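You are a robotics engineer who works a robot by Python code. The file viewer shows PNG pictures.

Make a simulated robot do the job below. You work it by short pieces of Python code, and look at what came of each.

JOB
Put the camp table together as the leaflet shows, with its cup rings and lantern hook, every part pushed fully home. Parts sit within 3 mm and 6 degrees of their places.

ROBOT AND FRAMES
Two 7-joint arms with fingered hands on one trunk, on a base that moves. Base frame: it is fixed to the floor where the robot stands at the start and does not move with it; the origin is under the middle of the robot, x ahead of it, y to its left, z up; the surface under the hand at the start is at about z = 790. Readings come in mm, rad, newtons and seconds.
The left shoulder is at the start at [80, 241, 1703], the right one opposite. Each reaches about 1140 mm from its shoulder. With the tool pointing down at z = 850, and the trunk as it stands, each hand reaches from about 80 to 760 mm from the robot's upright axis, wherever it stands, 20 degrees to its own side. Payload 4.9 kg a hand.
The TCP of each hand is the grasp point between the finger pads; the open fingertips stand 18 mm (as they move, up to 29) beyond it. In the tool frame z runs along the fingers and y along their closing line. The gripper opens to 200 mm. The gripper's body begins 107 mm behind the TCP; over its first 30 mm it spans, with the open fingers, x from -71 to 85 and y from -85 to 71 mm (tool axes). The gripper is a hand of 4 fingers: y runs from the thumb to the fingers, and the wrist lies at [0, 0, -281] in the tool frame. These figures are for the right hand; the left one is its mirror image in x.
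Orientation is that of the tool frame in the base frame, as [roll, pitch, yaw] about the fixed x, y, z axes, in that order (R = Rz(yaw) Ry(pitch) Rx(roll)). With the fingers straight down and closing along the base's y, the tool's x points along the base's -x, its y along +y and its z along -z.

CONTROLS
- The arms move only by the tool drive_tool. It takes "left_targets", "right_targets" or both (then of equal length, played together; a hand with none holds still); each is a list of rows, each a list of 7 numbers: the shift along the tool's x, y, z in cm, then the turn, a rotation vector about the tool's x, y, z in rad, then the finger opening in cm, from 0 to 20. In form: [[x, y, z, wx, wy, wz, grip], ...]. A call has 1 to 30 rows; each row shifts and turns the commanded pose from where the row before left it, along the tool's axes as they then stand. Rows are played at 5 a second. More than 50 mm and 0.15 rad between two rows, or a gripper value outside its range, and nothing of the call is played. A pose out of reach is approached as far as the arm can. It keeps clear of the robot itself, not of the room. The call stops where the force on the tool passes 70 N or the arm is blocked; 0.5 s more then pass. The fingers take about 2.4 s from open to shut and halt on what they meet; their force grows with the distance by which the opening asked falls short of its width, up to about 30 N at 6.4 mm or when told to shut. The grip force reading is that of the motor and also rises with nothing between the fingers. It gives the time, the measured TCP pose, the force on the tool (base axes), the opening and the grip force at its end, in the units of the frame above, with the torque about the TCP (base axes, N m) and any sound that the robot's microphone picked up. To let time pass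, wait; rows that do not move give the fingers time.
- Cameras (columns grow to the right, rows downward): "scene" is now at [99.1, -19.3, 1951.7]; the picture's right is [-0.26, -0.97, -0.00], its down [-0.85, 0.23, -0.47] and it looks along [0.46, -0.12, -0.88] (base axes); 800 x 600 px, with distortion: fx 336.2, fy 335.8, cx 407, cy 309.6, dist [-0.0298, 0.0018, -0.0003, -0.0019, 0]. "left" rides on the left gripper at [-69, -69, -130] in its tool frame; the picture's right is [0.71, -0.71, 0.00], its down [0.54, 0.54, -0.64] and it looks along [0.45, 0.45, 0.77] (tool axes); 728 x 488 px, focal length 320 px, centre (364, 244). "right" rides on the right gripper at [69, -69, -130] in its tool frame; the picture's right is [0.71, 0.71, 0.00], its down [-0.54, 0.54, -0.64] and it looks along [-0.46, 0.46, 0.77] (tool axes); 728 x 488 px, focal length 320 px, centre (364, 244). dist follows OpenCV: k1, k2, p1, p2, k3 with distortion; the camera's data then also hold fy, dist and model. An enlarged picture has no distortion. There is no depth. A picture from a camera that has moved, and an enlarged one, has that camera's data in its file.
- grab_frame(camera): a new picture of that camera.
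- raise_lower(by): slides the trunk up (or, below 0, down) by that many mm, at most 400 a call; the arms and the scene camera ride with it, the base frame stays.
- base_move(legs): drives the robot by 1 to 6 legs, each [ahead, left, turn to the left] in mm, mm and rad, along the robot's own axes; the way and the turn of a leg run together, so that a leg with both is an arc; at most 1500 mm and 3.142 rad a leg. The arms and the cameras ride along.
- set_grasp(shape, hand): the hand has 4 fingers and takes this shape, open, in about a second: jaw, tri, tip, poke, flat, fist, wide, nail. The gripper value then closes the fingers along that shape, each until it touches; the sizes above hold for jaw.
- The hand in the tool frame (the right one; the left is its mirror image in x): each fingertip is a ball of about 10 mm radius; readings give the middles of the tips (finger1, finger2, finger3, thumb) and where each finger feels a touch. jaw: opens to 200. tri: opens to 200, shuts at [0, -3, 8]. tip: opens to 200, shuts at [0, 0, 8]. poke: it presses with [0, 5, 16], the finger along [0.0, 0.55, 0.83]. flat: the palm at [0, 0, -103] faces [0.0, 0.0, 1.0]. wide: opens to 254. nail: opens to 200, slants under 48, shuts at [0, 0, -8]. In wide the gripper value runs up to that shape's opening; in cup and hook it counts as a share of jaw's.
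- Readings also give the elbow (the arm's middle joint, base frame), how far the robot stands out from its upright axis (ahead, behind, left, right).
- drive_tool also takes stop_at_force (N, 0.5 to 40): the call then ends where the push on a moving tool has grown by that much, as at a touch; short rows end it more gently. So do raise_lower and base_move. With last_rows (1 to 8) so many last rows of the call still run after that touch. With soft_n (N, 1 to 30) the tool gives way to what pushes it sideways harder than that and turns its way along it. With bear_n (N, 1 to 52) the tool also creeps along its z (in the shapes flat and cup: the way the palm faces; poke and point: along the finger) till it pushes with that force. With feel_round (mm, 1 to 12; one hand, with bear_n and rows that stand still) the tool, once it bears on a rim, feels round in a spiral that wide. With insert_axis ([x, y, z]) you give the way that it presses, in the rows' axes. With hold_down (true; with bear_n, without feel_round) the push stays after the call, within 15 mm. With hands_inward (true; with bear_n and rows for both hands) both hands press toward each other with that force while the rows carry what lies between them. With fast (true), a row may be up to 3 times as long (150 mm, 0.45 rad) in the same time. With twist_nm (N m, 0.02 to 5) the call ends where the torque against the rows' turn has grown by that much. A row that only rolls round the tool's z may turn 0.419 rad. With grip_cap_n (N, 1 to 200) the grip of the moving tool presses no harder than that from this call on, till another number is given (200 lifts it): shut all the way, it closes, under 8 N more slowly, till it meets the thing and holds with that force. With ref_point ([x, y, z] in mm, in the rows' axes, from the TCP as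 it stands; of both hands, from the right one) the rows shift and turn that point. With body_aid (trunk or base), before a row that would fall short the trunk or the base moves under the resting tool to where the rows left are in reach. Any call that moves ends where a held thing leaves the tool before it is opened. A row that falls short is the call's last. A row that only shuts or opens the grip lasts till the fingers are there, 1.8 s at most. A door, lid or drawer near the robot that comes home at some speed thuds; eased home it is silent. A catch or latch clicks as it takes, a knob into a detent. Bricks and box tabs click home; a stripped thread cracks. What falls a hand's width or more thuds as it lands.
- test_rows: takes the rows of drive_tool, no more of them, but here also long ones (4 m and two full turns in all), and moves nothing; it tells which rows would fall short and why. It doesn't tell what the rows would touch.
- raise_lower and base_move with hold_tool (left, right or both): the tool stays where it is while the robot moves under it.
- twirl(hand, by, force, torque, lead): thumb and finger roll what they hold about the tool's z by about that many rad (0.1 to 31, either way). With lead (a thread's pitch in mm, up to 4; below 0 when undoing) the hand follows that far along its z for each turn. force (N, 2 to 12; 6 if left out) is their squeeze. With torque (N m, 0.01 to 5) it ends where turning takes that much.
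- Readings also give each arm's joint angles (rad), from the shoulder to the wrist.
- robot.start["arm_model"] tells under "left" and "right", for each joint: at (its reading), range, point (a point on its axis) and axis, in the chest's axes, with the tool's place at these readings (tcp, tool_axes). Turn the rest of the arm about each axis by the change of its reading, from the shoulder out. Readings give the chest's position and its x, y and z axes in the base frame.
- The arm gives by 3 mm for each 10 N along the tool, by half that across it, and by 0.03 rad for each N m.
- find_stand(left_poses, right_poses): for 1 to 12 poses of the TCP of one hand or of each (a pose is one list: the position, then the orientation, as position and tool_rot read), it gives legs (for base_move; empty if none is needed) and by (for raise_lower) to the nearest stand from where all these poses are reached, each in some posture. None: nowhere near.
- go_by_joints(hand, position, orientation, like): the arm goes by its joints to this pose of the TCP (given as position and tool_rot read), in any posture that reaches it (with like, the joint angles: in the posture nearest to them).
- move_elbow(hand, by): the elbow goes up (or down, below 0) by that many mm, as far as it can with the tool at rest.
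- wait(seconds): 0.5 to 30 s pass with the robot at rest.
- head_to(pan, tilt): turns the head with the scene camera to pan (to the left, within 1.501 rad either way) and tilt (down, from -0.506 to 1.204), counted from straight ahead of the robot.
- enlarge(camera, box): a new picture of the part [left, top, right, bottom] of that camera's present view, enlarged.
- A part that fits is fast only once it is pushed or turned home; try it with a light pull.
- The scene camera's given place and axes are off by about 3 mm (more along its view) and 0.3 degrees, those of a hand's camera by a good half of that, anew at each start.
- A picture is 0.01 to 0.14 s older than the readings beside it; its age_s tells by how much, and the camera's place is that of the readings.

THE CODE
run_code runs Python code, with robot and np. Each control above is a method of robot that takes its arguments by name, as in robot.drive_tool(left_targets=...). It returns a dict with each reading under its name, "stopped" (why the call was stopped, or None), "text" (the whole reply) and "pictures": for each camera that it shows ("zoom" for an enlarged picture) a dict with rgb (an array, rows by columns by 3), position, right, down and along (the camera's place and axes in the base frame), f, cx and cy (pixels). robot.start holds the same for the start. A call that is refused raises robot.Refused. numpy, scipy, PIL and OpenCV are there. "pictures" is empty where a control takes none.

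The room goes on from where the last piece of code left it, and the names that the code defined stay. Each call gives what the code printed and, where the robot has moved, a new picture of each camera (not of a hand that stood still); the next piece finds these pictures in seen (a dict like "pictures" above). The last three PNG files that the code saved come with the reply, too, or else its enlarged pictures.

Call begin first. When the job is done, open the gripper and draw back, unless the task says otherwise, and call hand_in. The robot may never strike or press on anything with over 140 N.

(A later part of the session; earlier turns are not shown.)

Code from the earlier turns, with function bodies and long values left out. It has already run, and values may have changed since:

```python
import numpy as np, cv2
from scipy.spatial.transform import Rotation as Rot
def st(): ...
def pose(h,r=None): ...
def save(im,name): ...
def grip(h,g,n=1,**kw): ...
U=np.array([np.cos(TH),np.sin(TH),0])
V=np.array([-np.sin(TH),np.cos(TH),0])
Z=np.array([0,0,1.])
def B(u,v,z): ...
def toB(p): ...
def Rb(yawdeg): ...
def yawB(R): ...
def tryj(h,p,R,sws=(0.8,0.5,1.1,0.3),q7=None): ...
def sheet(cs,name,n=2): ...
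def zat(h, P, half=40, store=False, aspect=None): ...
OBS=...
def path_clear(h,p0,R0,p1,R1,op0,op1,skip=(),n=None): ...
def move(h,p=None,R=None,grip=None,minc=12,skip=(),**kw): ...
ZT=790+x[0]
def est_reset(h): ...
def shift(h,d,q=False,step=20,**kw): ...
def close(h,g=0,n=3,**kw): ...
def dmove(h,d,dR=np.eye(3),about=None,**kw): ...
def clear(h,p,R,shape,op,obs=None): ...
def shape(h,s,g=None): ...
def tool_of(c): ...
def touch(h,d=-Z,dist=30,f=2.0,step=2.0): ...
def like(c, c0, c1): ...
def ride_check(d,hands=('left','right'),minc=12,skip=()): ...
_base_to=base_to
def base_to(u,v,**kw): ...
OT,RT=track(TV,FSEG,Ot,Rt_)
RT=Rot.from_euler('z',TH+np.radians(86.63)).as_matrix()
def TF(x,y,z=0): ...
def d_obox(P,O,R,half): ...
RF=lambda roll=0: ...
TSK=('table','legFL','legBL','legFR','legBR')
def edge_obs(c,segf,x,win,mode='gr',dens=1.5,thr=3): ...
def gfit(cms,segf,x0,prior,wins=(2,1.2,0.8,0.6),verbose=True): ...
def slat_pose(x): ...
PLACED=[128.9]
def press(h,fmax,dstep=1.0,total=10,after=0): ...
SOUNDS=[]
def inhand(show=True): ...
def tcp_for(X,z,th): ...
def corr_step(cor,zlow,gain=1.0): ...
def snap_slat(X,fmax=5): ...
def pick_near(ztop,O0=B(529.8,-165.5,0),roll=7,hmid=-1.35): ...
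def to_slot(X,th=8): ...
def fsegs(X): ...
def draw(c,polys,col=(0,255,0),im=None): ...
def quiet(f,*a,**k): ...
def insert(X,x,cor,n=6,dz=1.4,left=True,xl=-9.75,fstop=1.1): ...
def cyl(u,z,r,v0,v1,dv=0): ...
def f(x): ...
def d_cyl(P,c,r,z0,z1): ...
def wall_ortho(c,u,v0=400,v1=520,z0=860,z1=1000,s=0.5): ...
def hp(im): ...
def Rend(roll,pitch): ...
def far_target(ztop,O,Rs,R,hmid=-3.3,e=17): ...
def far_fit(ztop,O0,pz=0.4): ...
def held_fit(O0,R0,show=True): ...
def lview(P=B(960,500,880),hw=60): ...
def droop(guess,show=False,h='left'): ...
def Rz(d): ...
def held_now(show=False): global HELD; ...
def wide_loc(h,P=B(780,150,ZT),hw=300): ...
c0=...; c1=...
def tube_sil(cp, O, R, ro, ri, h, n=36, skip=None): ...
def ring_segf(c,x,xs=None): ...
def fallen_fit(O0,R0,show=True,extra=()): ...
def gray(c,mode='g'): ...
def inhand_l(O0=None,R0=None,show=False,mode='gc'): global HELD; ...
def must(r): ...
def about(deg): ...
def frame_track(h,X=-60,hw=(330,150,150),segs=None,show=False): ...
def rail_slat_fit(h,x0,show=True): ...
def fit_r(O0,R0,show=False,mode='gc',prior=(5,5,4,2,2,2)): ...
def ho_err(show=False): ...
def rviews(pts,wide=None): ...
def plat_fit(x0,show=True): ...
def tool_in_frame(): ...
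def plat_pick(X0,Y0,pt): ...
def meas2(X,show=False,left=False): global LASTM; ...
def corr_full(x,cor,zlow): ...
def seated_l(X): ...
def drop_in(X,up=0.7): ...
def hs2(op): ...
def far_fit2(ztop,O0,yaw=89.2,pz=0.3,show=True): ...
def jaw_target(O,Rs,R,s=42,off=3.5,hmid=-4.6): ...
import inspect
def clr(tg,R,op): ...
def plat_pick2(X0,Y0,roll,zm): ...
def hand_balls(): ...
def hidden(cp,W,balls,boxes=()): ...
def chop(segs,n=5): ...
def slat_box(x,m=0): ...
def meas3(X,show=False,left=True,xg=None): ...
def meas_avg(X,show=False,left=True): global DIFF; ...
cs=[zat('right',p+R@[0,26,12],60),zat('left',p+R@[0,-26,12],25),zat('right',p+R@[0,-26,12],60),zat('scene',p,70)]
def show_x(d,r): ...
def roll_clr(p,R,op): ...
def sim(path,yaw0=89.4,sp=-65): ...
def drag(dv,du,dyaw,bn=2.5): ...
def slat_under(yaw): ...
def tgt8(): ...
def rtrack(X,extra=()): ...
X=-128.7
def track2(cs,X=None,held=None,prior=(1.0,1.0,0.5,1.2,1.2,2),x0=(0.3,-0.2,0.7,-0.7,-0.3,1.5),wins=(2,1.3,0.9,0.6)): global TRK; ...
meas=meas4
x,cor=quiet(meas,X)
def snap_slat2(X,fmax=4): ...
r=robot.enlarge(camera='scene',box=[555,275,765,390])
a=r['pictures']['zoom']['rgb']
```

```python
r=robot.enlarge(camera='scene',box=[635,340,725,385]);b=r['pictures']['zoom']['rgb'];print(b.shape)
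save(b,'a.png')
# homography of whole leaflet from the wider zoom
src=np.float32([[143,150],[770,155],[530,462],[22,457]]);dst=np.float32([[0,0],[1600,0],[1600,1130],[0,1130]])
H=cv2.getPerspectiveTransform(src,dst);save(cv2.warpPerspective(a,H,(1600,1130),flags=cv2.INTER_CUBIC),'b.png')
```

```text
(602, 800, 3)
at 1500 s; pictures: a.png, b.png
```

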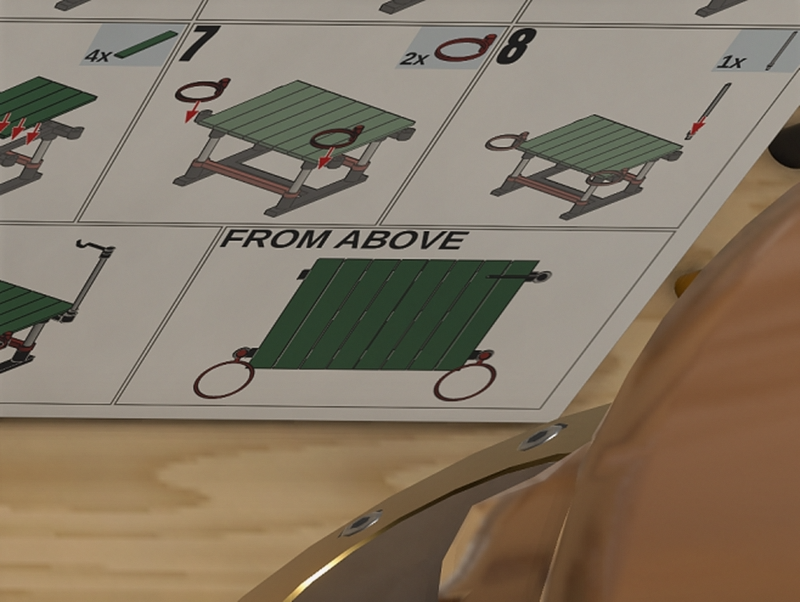

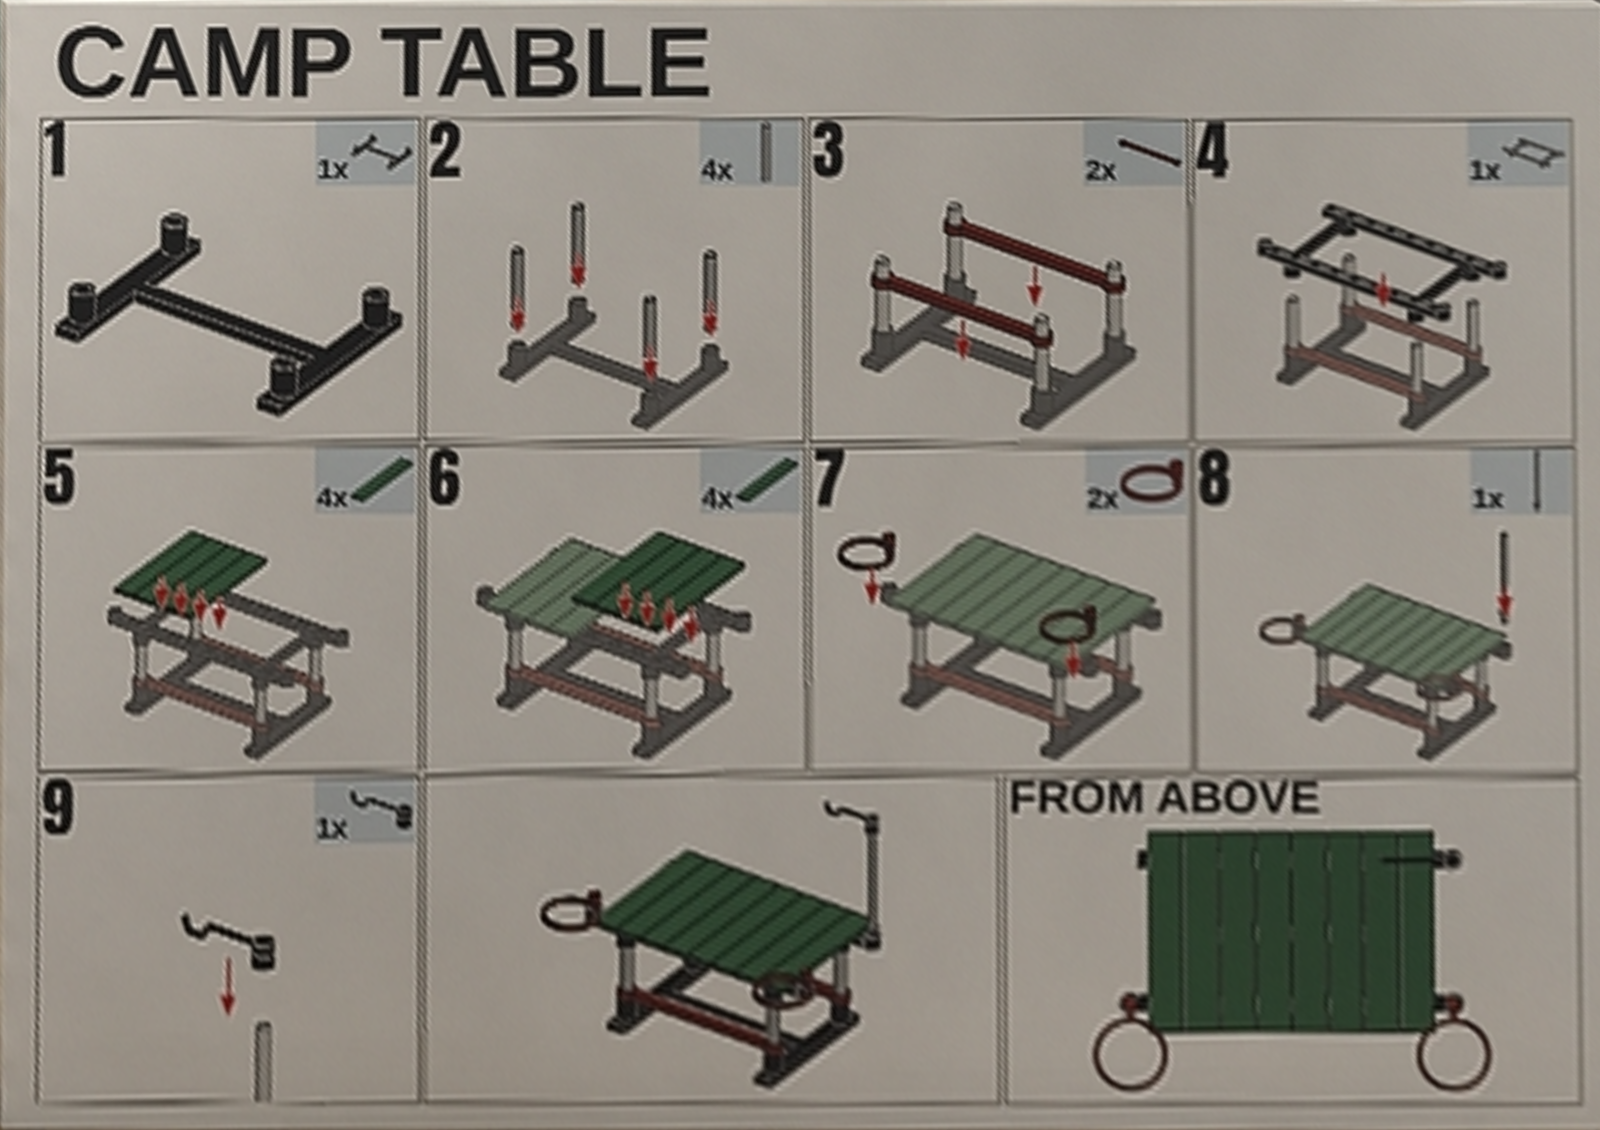

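```python
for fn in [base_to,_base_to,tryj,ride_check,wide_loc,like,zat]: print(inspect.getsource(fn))
print(toB(TF(165.2,127.7,28)),toB(TF(-165.2,127.7,28)),toB(TF(-165.2,-74.6,7)))
import types
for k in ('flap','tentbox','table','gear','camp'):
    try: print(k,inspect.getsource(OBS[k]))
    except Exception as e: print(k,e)
```

```text
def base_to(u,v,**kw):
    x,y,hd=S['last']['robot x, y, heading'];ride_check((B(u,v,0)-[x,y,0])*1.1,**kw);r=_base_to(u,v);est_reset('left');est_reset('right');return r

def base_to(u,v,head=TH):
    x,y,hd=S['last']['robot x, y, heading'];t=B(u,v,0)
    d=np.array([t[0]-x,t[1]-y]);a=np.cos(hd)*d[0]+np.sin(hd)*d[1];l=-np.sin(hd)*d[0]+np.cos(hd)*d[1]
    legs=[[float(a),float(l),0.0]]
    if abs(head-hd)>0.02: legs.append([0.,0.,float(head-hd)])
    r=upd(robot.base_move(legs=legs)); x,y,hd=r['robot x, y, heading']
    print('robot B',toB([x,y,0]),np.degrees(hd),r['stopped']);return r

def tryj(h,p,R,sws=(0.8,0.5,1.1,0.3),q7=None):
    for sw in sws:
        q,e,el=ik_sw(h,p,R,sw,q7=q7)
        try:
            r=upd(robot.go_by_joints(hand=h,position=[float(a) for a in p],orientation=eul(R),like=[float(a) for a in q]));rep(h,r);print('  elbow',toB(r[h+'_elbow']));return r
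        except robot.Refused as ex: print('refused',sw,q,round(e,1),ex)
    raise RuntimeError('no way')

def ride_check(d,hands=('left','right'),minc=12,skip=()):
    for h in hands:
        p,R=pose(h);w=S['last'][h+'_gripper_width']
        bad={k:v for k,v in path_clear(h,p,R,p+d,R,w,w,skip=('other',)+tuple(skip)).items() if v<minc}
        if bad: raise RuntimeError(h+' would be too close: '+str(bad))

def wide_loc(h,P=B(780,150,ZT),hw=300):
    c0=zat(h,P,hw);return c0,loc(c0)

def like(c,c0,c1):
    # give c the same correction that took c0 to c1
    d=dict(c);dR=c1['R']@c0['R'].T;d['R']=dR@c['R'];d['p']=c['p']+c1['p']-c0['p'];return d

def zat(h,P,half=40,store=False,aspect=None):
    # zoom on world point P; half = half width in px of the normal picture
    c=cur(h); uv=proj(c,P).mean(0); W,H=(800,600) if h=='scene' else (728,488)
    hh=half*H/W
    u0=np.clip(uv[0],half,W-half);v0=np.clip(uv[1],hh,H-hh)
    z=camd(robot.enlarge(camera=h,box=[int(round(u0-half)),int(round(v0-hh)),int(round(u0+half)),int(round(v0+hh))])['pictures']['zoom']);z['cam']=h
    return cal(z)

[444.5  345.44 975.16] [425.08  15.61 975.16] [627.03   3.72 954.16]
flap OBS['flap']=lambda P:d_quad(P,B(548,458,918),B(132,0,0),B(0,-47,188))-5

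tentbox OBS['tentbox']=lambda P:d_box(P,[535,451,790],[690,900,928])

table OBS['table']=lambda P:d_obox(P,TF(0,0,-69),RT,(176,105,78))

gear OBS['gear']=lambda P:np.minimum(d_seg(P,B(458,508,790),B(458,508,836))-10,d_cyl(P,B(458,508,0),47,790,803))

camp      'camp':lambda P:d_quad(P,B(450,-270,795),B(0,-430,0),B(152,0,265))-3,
at 1500 s; pictures: none, as the robot has not moved
```

```python
base_to(80,182)
shape('right','jaw',14)
r=st()
print(r['chest position'])
R=Rb(45)
move('right',B(752,165,1040),R)
move('right',B(752,165,930),R,step=20,minc=8);st()
c0,c1=wide_loc('right',B(780,150,ZT),300)
cs=[like(zat('right',P,hw),c0,c1) for P,hw in ((B(760,168,825),110),(B(797,176,822),40),(B(770,292,825),70),(B(795,125,825),90))]
sheet(cs,'a.png')
```

```text
robot B [ 84.45 182.47   0.  ] -14.55312799632291 None
right B [ 645.9  -59.1 1148.4] yaw -3.0 zdir [-0.002, -0.002, -1.0] F [ 0.3 -0.2 -1.5] T [-0.02 -0.01 -0.01] w 140.0 gf 0.1 q [0.97, 1.69, -1.89, 2.14, 1.5, -1.24, -0.35] 
   tips [[80.3, -0.2, 7.6], [-0.1, 79.0, 7.9], [-79.6, 0.1, 7.5], [1.0, -79.9, 8.3]]
[131.2, 153.9, 1529.8]
right B [ 759.2  166.4 1039.3] yaw 44.9 zdir [-0.003, 0.003, -1.0] F [ 0.4 -0.5 -1.3] T [-0.02 -0.03  0.01] w 140.0 gf 0.1 q [0.39, 1.48, -1.94, 1.58, 1.46, -1.21, -1.12] 
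Traceback (most recent call last):
  File "code249", line 7, in <module>
    move('right',B(752,165,930),R,step=20,minc=8);st()
    ~~~~^^^^^^^^^^^^^^^^^^^^^^^^^^^^^^^^^^^^^^^^^
  File "code34", line 21, in move
    if bad: raise RuntimeError('too close: '+str(bad))
            ^^^^^^^^^^^^^^^^^^^^^^^^^^^^^^^^^^^^^^^^^^
RuntimeError: too close: {'table': 5.4}
at 1508 s; pictures: scene, right, left
```

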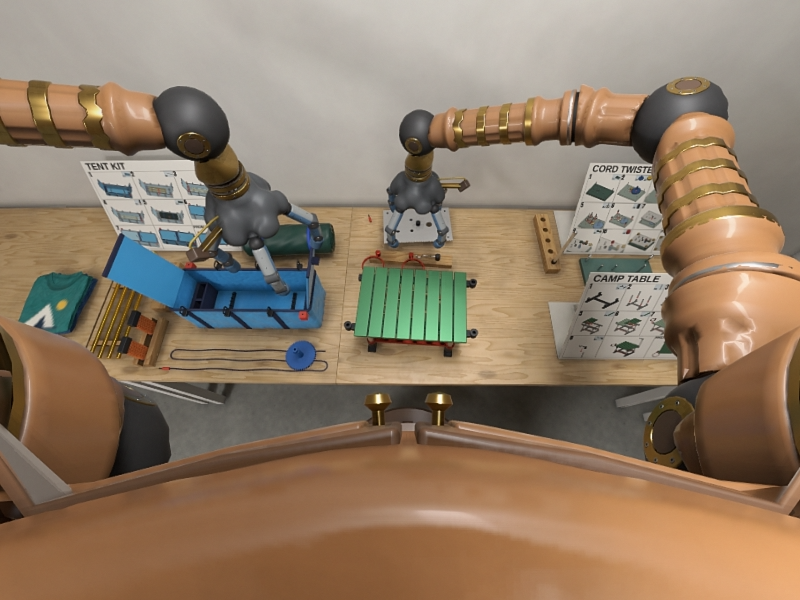

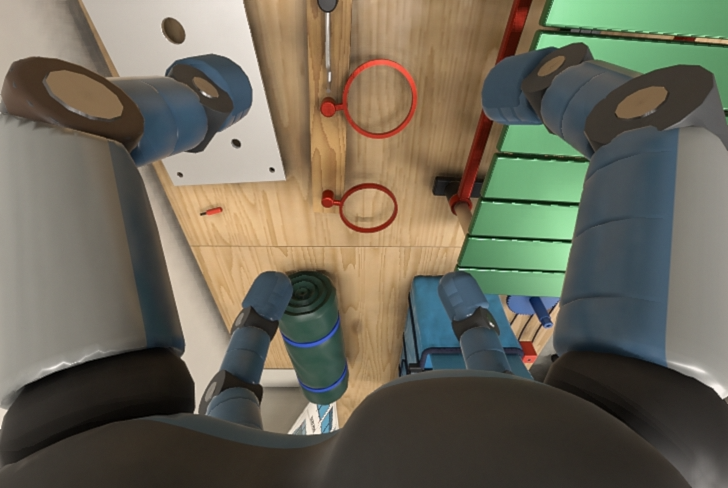

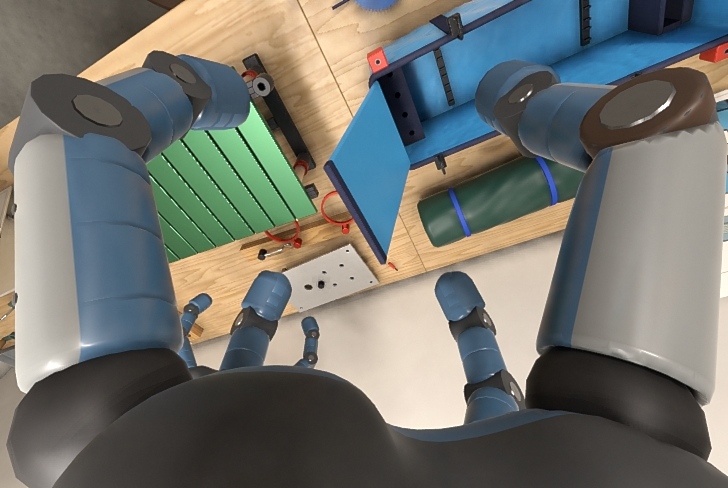

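```python
est_reset('right')
move('right',B(765,165,1000),R,grip=9.5);grip('right',9.5,3)
move('right',B(765,165,915),R,step=20,minc=8);st()
c0,c1=wide_loc('right',B(780,150,ZT),340)
cs=[like(zat('right',P,hw),c0,c1) for P,hw in ((B(760,168,825),130),(B(797,176,822),45),(B(770,292,825),70),(B(795,125,825),110))]
sheet(cs,'a.png')
```

```text
right B [ 763.5  161.6 1000.4] yaw 44.9 zdir [0.004, -0.01, -1.0] F [ 0.6 -1.4  0.3] T [ 0.03 -0.01  0.04] w 96.4 gf 5.3 q [0.36, 1.43, -1.98, 1.52, 1.43, -1.17, -1.13] 
right B [763.6 161.5 913.3] yaw 45.1 zdir [-0.001, -0.002, -1.0] F [ 0.3 -0.3 -0.1] T [ 0.   -0.01 -0.03] w 94.7 gf 0.0 q [0.33, 1.31, -2.02, 1.38, 1.37, -1.09, -1.18] 
loc n 276 corr [ 1.11  0.85 -0.34 -0.67  0.93  2.36] med 0.18
at 1512 s; pictures: scene, right, a.png
```

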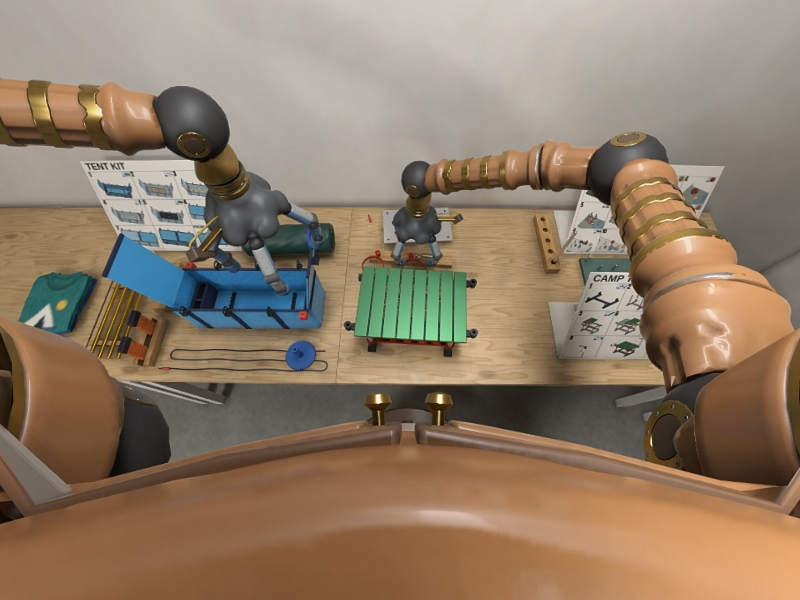

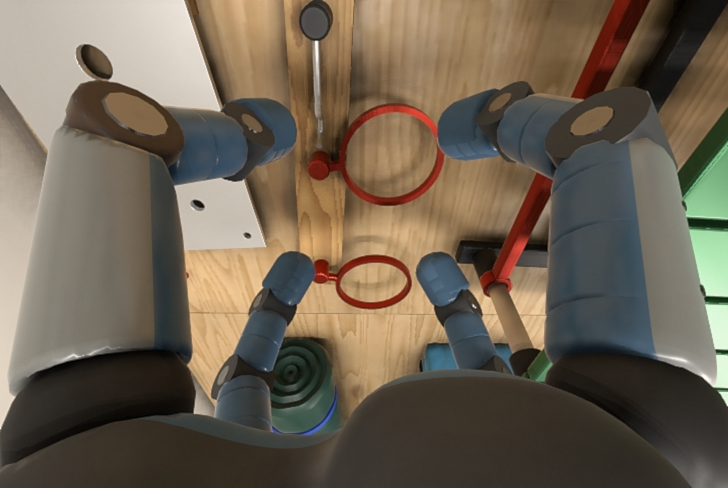

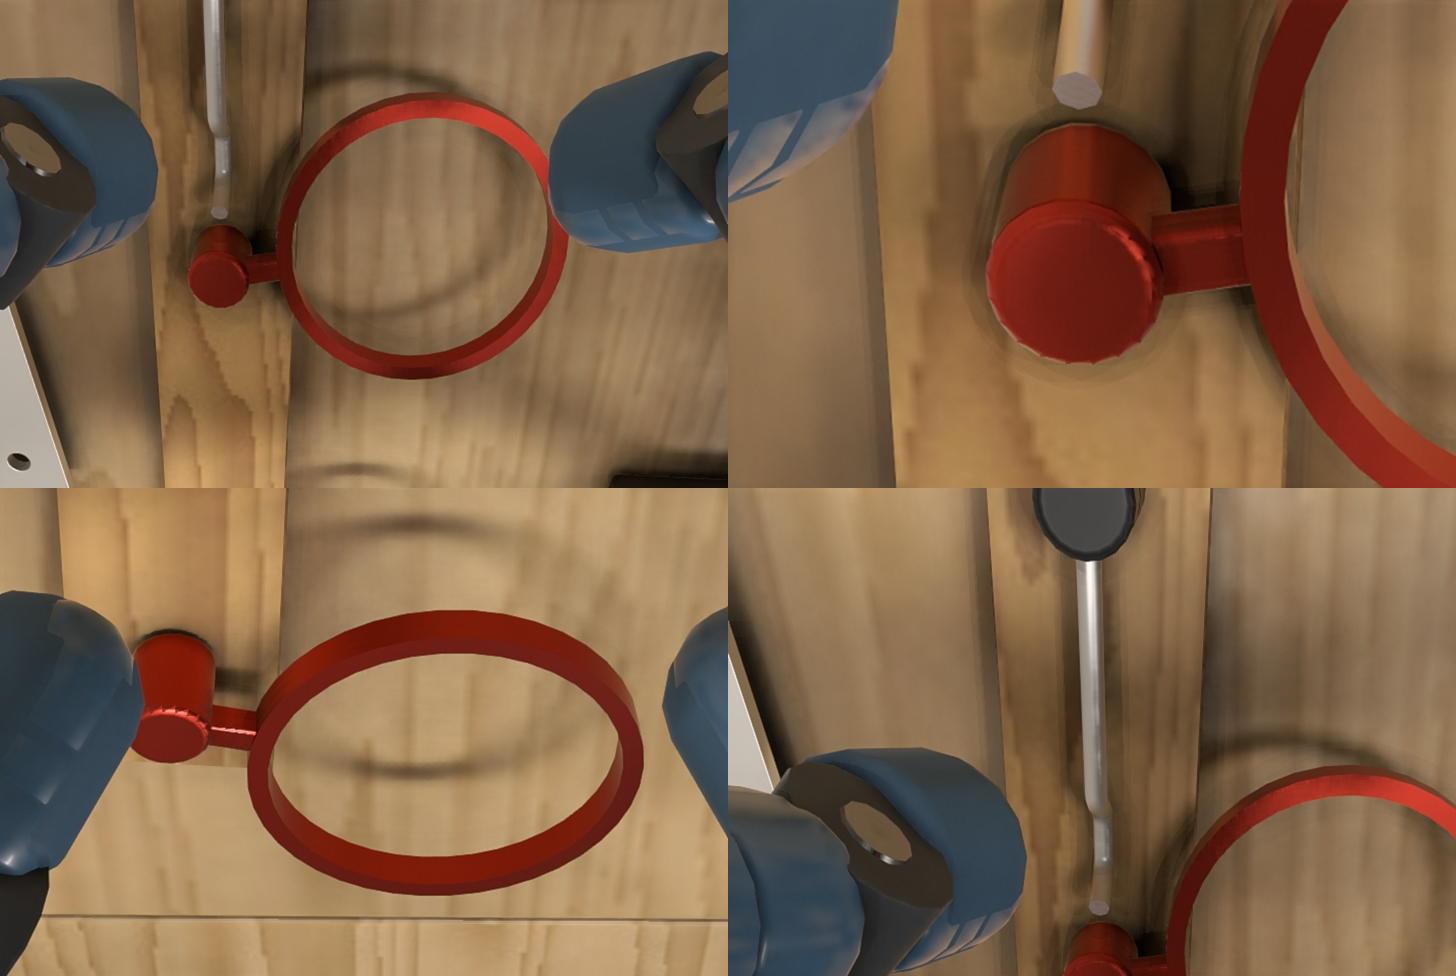

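```python
def cyl_sil(cp,O,R,r,z0,z1,n=24,rb=0.0,top=True,bot=True,side=True,cps=None):
    # outline of a cylinder along R's z; cps: camera place in the part's frame used to pick the arcs
    q=R.T@(cp-O) if cps is None else cps;out=[];d=np.hypot(q[0],q[1]);ph=np.arctan2(q[1],q[0]);al=np.arccos(min(r/max(d,1e-6),1.0))
    def P(a,z,rr=r): return O+R@[rr*np.cos(a),rr*np.sin(a),z]
    for i in range(n):
        a0,a1=2*np.pi*i/n,2*np.pi*(i+0.5)/n;near=np.cos(a0-ph)*d>r
        if near and bot: out.append((P(a0,z0),P(a1,z0)))
        if not near and top: out.append((P(a0,z1-rb*0.3,r-rb*0.3),P(a1,z1-rb*0.3,r-rb*0.3)))
    if side and d>r*1.5:
        for s in (-1,1): out.append((P(ph+s*al,z0+0.8),P(ph+s*al,z1-1.2)))
    return out
RG=dict(ro=37.35,ri=33.4,h=6.0,L=53.1,rh=7.6,zt=2.5,zb=-15.5)
RGK=['ro','ri','h','L','rh','zt','zb']
def ring_pose(x):  # origin: on the pin axis at the ring's top; x axis toward the ring's centre (bench angles)
    R=Rot.from_rotvec(B(*np.radians([x[3],x[4],0]))).as_matrix()@Rot.from_rotvec(Z*np.radians(x[5])).as_matrix()@np.c_[U,V,Z]
    return B(*x[:3]),R
def ring_model(c,O,R,Os,Rs,g):
    out=[];C=O+R@[g['L'],0,0];q=Rs.T@(c['p']-Os);qc=q-[RG['L'],0,0]
    for r,r0,sg in ((g['ro'],RG['ro'],1),(g['ri'],RG['ri'],-1)):
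        for i in range(48):
            a0,a1=2*np.pi*i/48,2*np.pi*(i+0.5)/48
            if sg==1 and abs(a0-np.pi)<0.3: continue
            nn=np.array([np.cos(a0),np.sin(a0),0]);z=-g['h'] if sg*nn@(qc-r0*nn)>0 else 0
            out.append(tuple(C+R@[r*np.cos(a),r*np.sin(a),z] for a in (a0,a1)))
    out+=cyl_sil(c['p'],O,R,g['rh'],g['zb'],g['zt'],rb=1.0,cps=q)
    return out
def ring_sf(c,x,xs=None):
    xs=x if xs is None else xs
    g=dict(zip(RGK,x[6:13])) if len(x)>6 else RG
    return ring_model(c,*ring_pose(x),*ring_pose(xs),g)
R2v=[cs[0],cs[1]];R1v=[cs[2]]
move('right',B(768,50,915),R,step=25,minc=8);st()
c0,c1=wide_loc('right',B(780,50,ZT),340)
R2v+=[like(zat('right',P,hw),c0,c1) for P,hw in ((B(760,168,825),75),(B(797,176,822),25))]
HKv=[like(zat('right',P,hw),c0,c1) for P,hw in ((B(791,88,825),40),(B(793,125,825),80))]
move('right',B(768,285,915),R,step=25,minc=8);st()
c0,c1=wide_loc('right',B(780,285,ZT),340)
R1v+=[like(zat('right',P,hw),c0,c1) for P,hw in ((B(762,295,825),130),(B(803,283,822),45))]
g0=[RG[k] for k in RGK]
x2=gfit([(c,'rr') for c in R2v],ring_sf,np.r_[797,176.4,830,0,0,190,g0],(3,3,3,3,3,6,1,1,1,1,1,2,3),wins=(4,3,2,1.2,0.8,0.6));print(x2)
x1=gfit([(c,'rr') for c in R1v],ring_sf,np.r_[803,283,830,0,0,168,g0],(3,3,3,3,3,6,1,1,1,1,1,2,3),wins=(5,4,3,2,1.2,0.8,0.6));print(x1)
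sheet([draw(c,[np.array(s) for s in ring_sf(c,x2)],(0,255,255)) for c in R2v]+[draw(c,[np.array(s) for s in ring_sf(c,x1)],(0,255,255)) for c in R1v[:2]],'a.png')
sheet(HKv,'b.png')
```

```text
right B [766.5  49.3 914.3] yaw 45.1 zdir [0.0, -0.0, -1.0] F [-0.8  0.3 -0.5] T [0.   0.02 0.  ] w 94.7 gf 0.0 q [0.53, 1.35, -2.08, 1.48, 1.36, -1.05, -1.29] 
loc n 979 corr [ 1.09 -0.05 -0.41  0.02  0.7   0.37] med 0.14
right B [766.6 285.9 914.2] yaw 45.1 zdir [0.002, -0.002, -1.0] F [-0.1  0.6  0.5] T [-0.   -0.02  0.02] w 94.7 gf 0.1 q [0.07, 1.28, -1.95, 1.17, 1.42, -1.12, -1.16] 
loc n 140 corr [ 1.67 -0.53 -0.65 -0.58 -0.1   0.19] med 0.14
gfit [(130, 0.1), (59, 0.09), (120, 0.05), (55, 0.12)]
[795.8  175.5  832.61   2.33  -2.47 187.03  37.1   33.2    6.45  52.6    7.68   1.12 -17.53]
gfit [(99, 0.17), (100, 0.18), (56, 0.19)]
[804.53 286.53 828.41   2.99  -2.1  167.25  39.07  35.24   6.76  52.34   7.79   5.05 -14.72]
at 1518 s; pictures: scene, right, a.png, b.png
```

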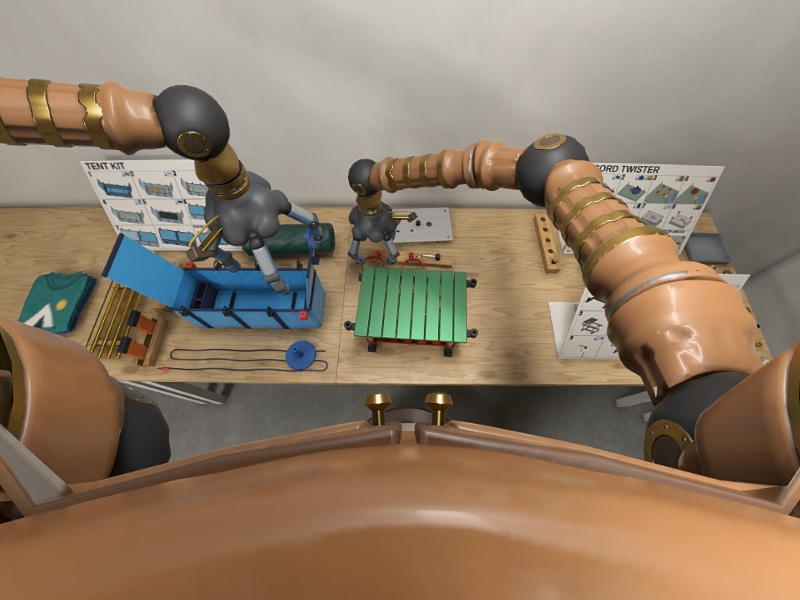

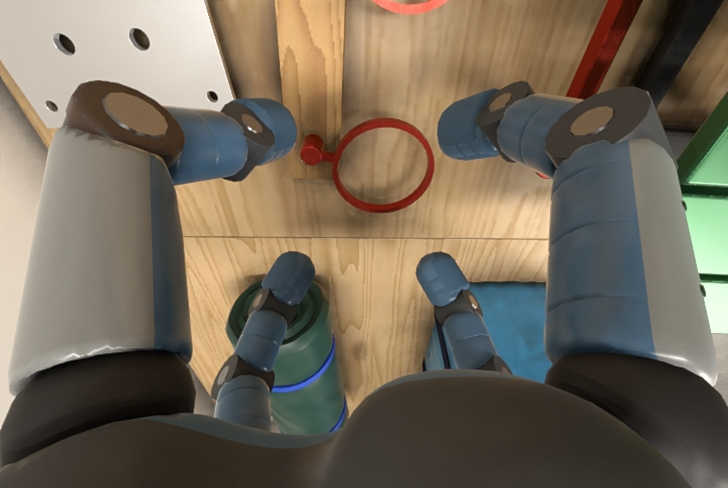

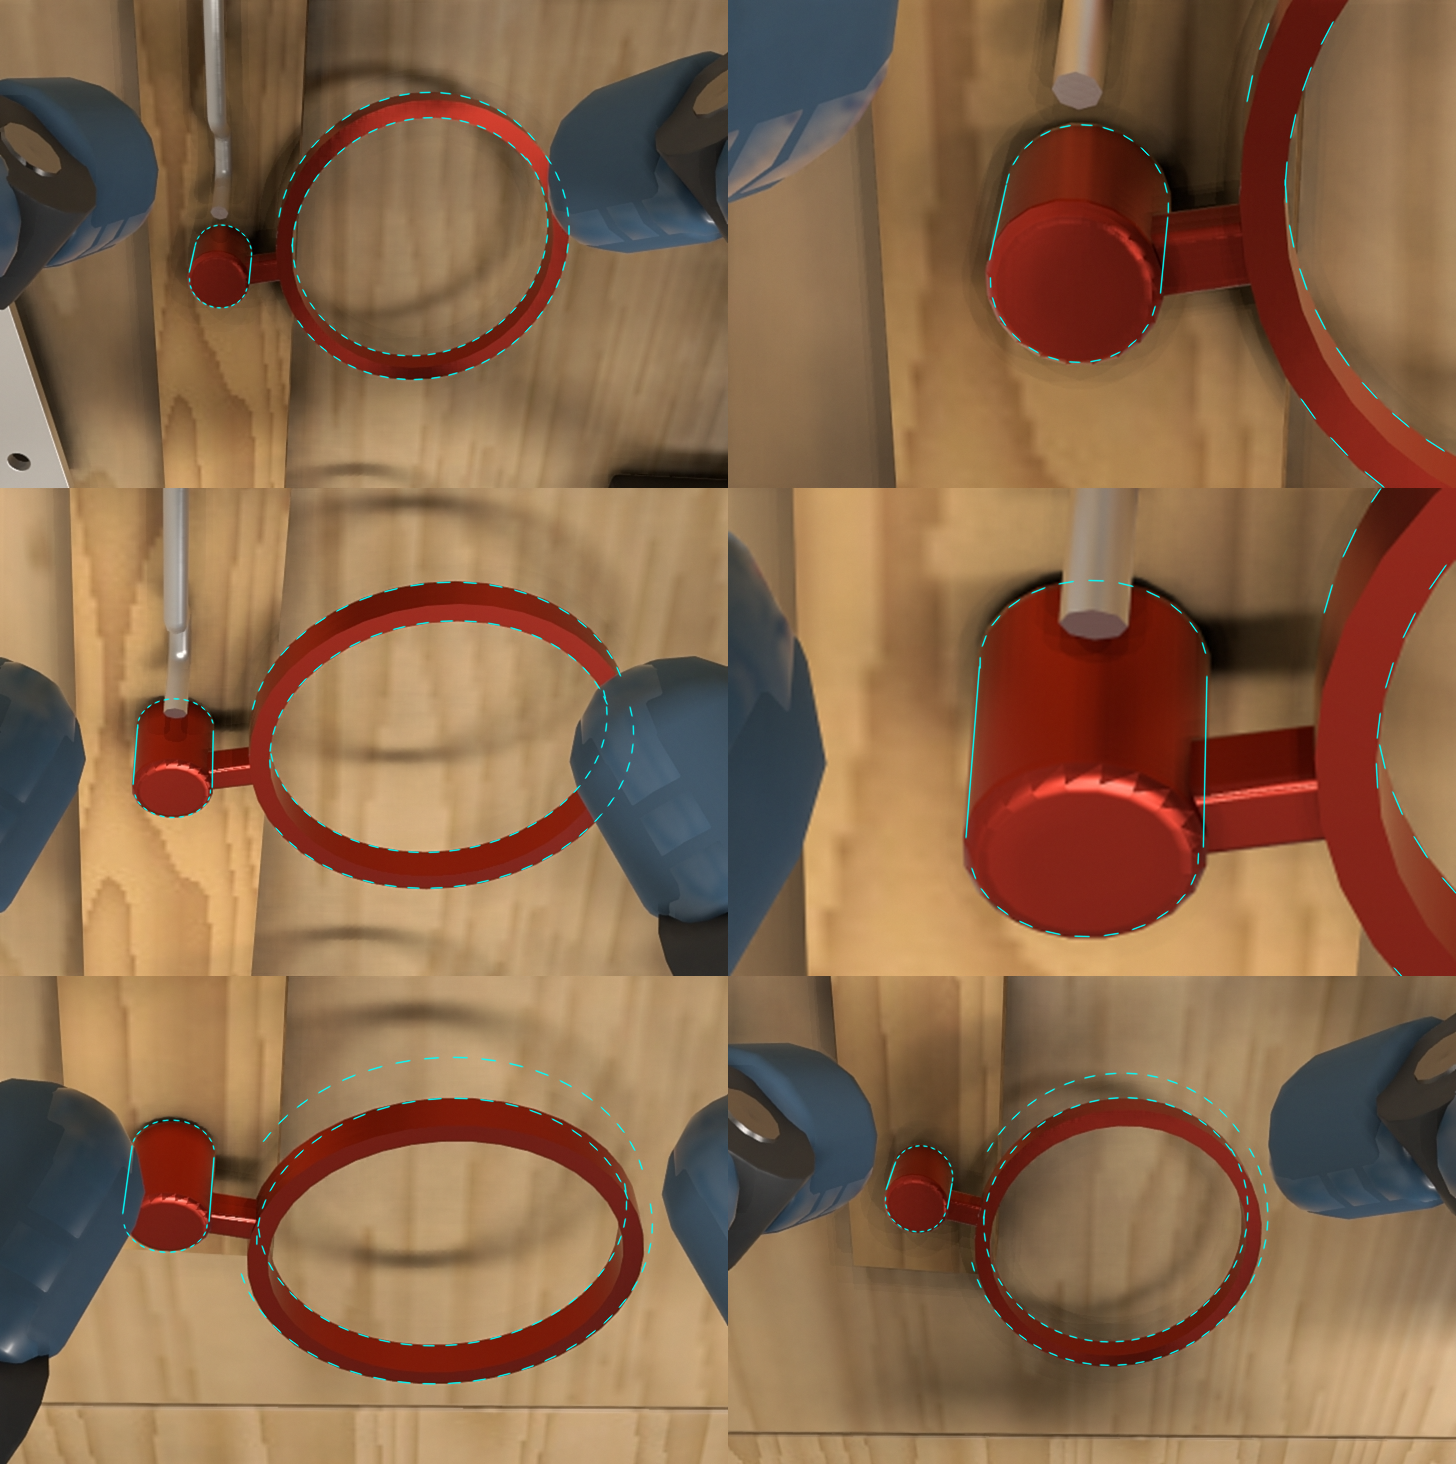

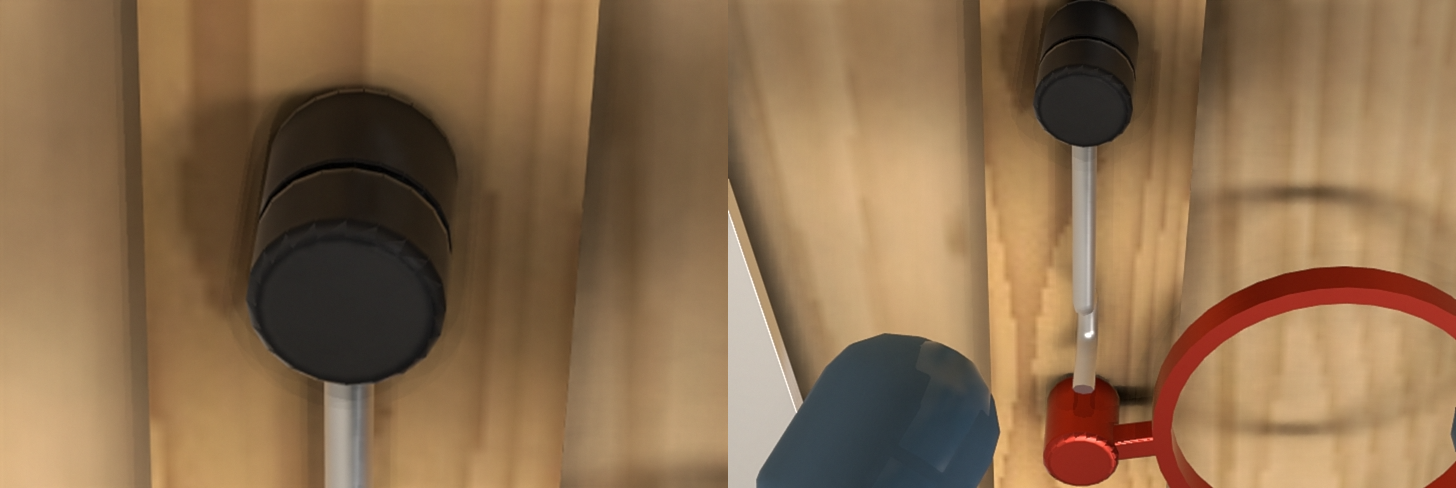

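```python
RG.update(dict(zip(RGK,x2[6:13])));X2=x2[:6].copy()
x1=gfit([(c,'rr') for c in R1v],ring_sf,np.r_[804,287,832.5,2,-2,162],(3,3,1,2,2,6),wins=(2.5,2,1.5,1.2,0.8,0.6));print(x1)
sheet([draw(c,[np.array(s) for s in ring_sf(c,x1)],(0,255,255)) for c in R1v[:2]],'a.png')
def ring_grip(x,h='right',ang=0):
    O,R=ring_pose(x);C=O+R@[RG['L'],0,-RG['h']/2]
    Rb0=np.c_[U,V,Z]
    Rt=R@Rb0.T@Rb((45 if h=='right' else 135)-180+ang)
    return C-Rt@[0,0,8],Rt
tg,Rt=ring_grip(x1);print(toB(tg),yawB(Rt),Rt[:,2],clear('right',tg,Rt,'jaw',88))
print(path_clear('right',tg+Z*90+U*12,Rt,tg+U*12,Rt,88,88))
```

```text
gfit [(103, 0.27), (94, 0.23), (54, 0.18)]
[803.9  284.77 833.77   4.06  -2.5  162.28]
[753.6  300.48 837.48] 27.367351671671265 [ 0.06  0.06 -1.  ] {'twister': 547.9, 'camp': 456.9, 'wall': 206.7, 'pole': 466.6, 'flap': 81.8, 'tentbox': 71.6, 'gear': 244.4, 'roll': 88.4, 'tentleaf': 384.6, 'legFR': 240.4, 'legFL': 166.7, 'legBR': 136.5, 'legBL': 21.5, 'rack': 465.8, 'table': -6.7, 'other': 149.2}
{'twister': 544.6, 'camp': 452.2, 'wall': 194.7, 'pole': 465.2, 'flap': 67.0, 'tentbox': 75.8, 'gear': 254.5, 'roll': 88.2, 'tentleaf': 381.1, 'legFR': 250.8, 'legFL': 178.6, 'legBR': 143.0, 'legBL': 32.0, 'rack': 465.1, 'table': 5.3, 'other': 132.7}
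at 1518 s; pictures: a.png
```

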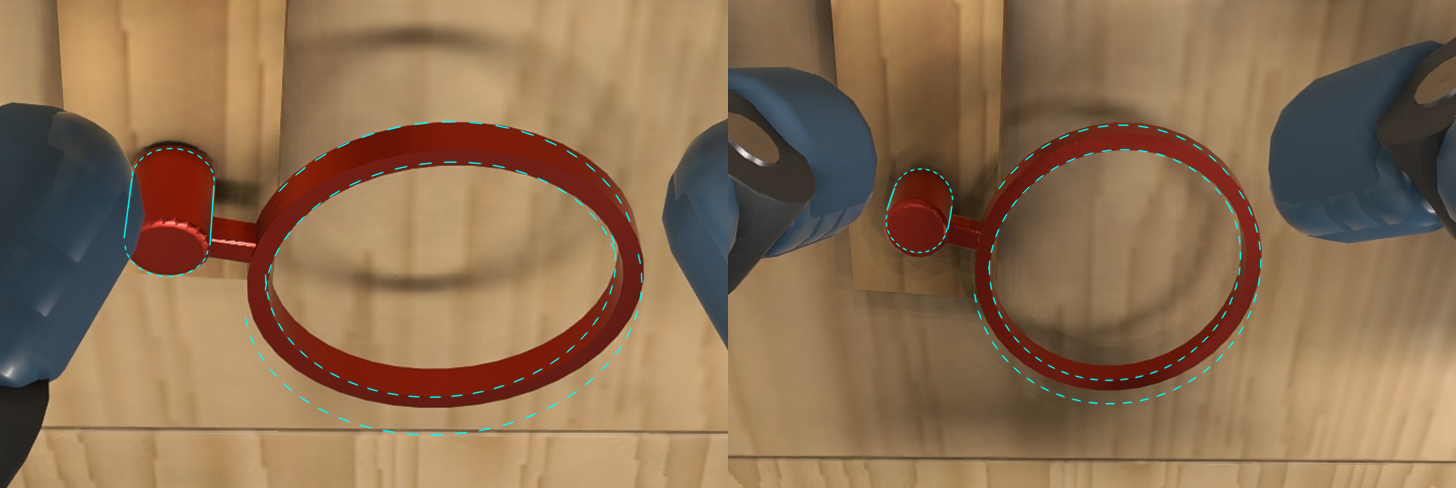

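```python
def ring_score(cs,x):
    n=0
    for c in cs:
        o=edge_obs(c,ring_sf,x,0.5,'rr',thr=8)
        if o is not None: n+=len(o['q'])
    return n
best=[]
for rl in (-8,-4,0):
    for yw in (160,164):
        xx=gfit([(c,'rr') for c in R1v],ring_sf,np.r_[804,286,832.5,rl,-2,yw],(3,3,1.5,3,2,6),wins=(2.5,2,1.5,1.2,0.8,0.6),verbose=False);best.append((ring_score(R1v,xx),xx));print(best[-1])
x1=max(best,key=lambda t:t[0])[1]
sheet([draw(c,[np.array(s) for s in ring_sf(c,x1)],(0,255,255)) for c in R1v[:2]],'a.png')
```

```text
(311, array([804.22, 286.95, 832.34,  -2.2 ,  -2.  , 164.92]))
(316, array([804.22, 286.93, 832.36,  -2.21,  -2.02, 164.91]))
(312, array([804.21, 286.95, 832.37,  -2.18,  -2.03, 164.93]))
(309, array([804.22, 286.92, 832.37,  -2.21,  -2.02, 164.92]))
(217, array([803.85, 284.64, 834.2 ,   3.94,  -2.64, 162.42]))
(315, array([804.21, 286.93, 832.36,  -2.19,  -2.02, 164.91]))
at 1518 s; pictures: a.png
```

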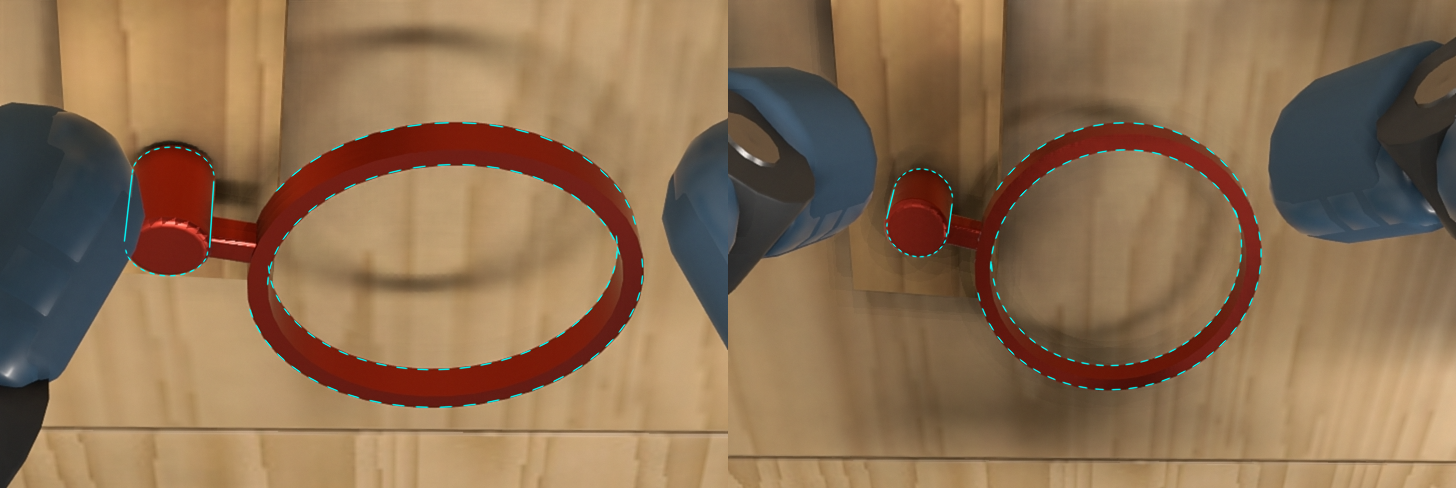

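```python
OBS['table']=lambda P:np.minimum.reduce([d_obox(P,TF(0,0,4),RT,(146,105,4.5)),d_obox(P,TF(0,0,-10),RT,(176,85,17)),d_obox(P,TF(0,0,-80),RT,(128,88,70)),d_obox(P,TF(0,0,-146),RT,(128,108,10))])
tg,Rt=ring_grip(x1);print(toB(tg),yawB(Rt))
w1=tg+Z*48+U*14;w2=tg+Z*21+U*1
p0,R0=pose('right')
for a,Ra,b in ((p0,R0,w1),(w1,Rt,w2),(w2,Rt,tg)):
    print({k:v for k,v in path_clear('right',a,Ra,b,Rt,90,90).items() if v<40})
move('right',w1+U*2,Rt,grip=9.0,minc=5,step=8,astep=0.04)
move('right',w2,Rt,minc=4,step=6);st()
def ring_now(x0,h='right',show=False,prior=(3,3,1.5,1,1,3),wins=(2.5,1.8,1.2,0.8,0.6)):
    O,R=ring_pose(x0)
    cs=[zat(h,O+R@[RG['L']-8,0,-3],190),zat(h,O-Z*10,60)]
    x=gfit([(c,'rr') for c in cs],ring_sf,np.array(x0),prior,wins=wins);print('ring',x)
    if show: sheet([draw(c,[np.array(s) for s in ring_sf(c,x)],(0,255,255)) for c in cs],'a.png')
    return x,tool_of(cs[0])
xr,(pt,Rtt)=ring_now(x1,show=True)
tg,Rt=ring_grip(xr);print('err',toB(tg-pt),np.degrees(toB(Rot.from_matrix(Rt@Rtt.T).as_rotvec())))
```

```text
[753.3  300.77 834.81] 29.89155390498802
{'legBL': 34.5, 'table': 13.2}
{'legBL': 22.8, 'table': 8.2}
{'legBL': 21.9, 'table': 8.2}
right B [767.5 299.7 882.4] yaw 30.0 zdir [0.038, -0.039, -0.999] F [ 0.3 -0.2  0.6] T [ 0.02 -0.01 -0.02] w 88.6 gf 0.1 q [-0.01, 1.23, -1.96, 1.06, 1.38, -1.1, -0.88] 
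right B [754.8 300.8 854.2] yaw 30.1 zdir [0.037, -0.036, -0.999] F [0.2 1.1 0.8] T [-0.01  0.02 -0.01] w 88.6 gf 0.1 q [-0.03, 1.2, -1.98, 1.04, 1.36, -1.06, -0.87] 
gfit [(132, 0.1), (64, 0.09)]
ring [806.1  287.1  832.53  -2.2   -2.44 164.84]
err [ -0.66   1.77 -20.72] [-0.02 -0.17 -0.31]
at 1522 s; pictures: scene, right, a.png
```

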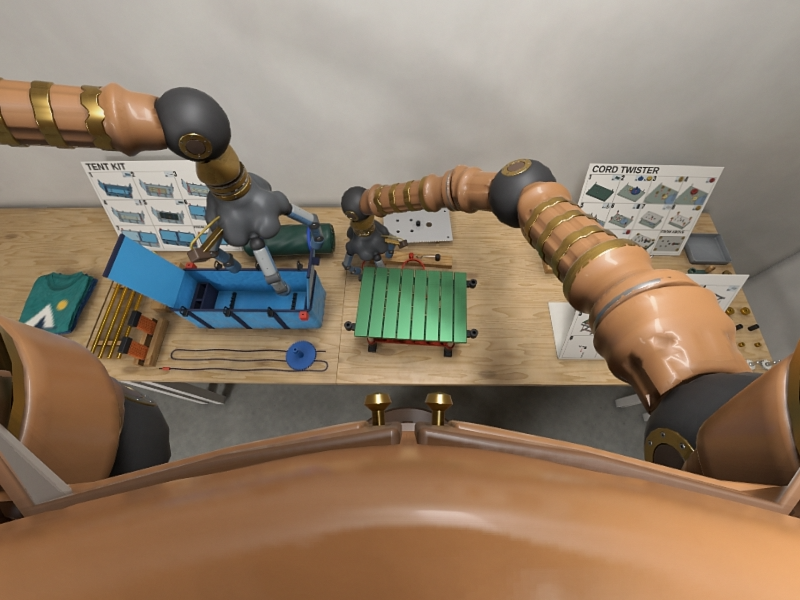

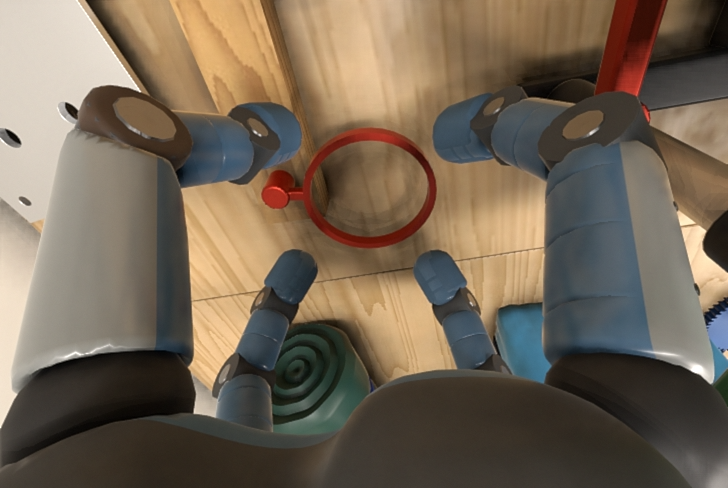

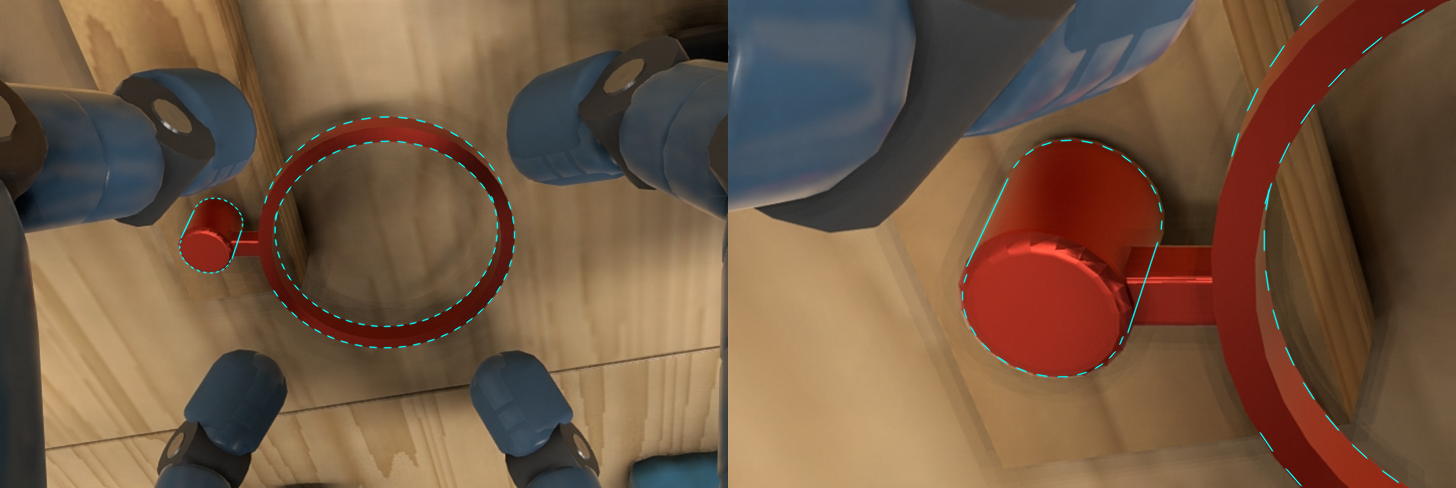

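```python
r=shift('right',tg+Z*0.5-pt,step=3,stop_at_force=1.2);st()
for i in range(3):
    xr,(pt,Rtt)=ring_now(xr);tg,Rt=ring_grip(xr);e=tg+Z*0.3-pt;print('err',toB(e))
    if np.linalg.norm(e)<0.8: break
    shift('right',e*0.8,step=2,q=True);st()
close('right',6.0,3,grip_cap_n=8);r=st();print(r.get('right_touch'),r['right_mean force'])
xr,(pt,Rtt)=ring_now(xr,show=True);O,R=ring_pose(xr);print('in tool',Rtt.T@(O+R@[RG['L'],0,-RG['h']/2]-pt))
```

```text
right B [753.3 301.4 835.9] yaw 30.2 zdir [0.037, -0.036, -0.999] F [ 0.3 -0.7 -0.5] T [ 0.02 -0.06  0.  ] w 88.6 gf 0.1 q [-0.05, 1.16, -1.97, 0.98, 1.36, -1.04, -0.9] 
gfit [(128, 0.07), (58, 0.07)]
ring [804.76 286.98 831.88  -2.07  -2.34 164.68]
err [-0.41 -0.08 -0.25]
right B [754.  302.7 834.6] yaw 30.2 zdir [0.037, -0.036, -0.999] F [ 0.3  0.2 -0.6] T [-0.01  0.04  0.04] w 69.4 gf 7.6 q [-0.05, 1.16, -1.97, 0.98, 1.36, -1.04, -0.9] 
   tips [[42.4, 0.2, 7.9], [-0.2, 45.0, 6.5], [-44.5, -0.3, 8.0], [-0.8, -41.8, 8.9]]
[[36.0, -0.8, 8.0], [-1.3, 36.7, 8.4], [-38.2, 0.9, 7.2], [1.4, -34.7, 7.9]] [0.05, 0.03, 0.15]
gfit [(117, 0.12), (58, 0.08)]
ring [804.55 287.03 831.99  -1.67  -2.08 162.86]
in tool [-0.76  1.44  8.1 ]
at 1526 s; pictures: scene, right, a.png
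```

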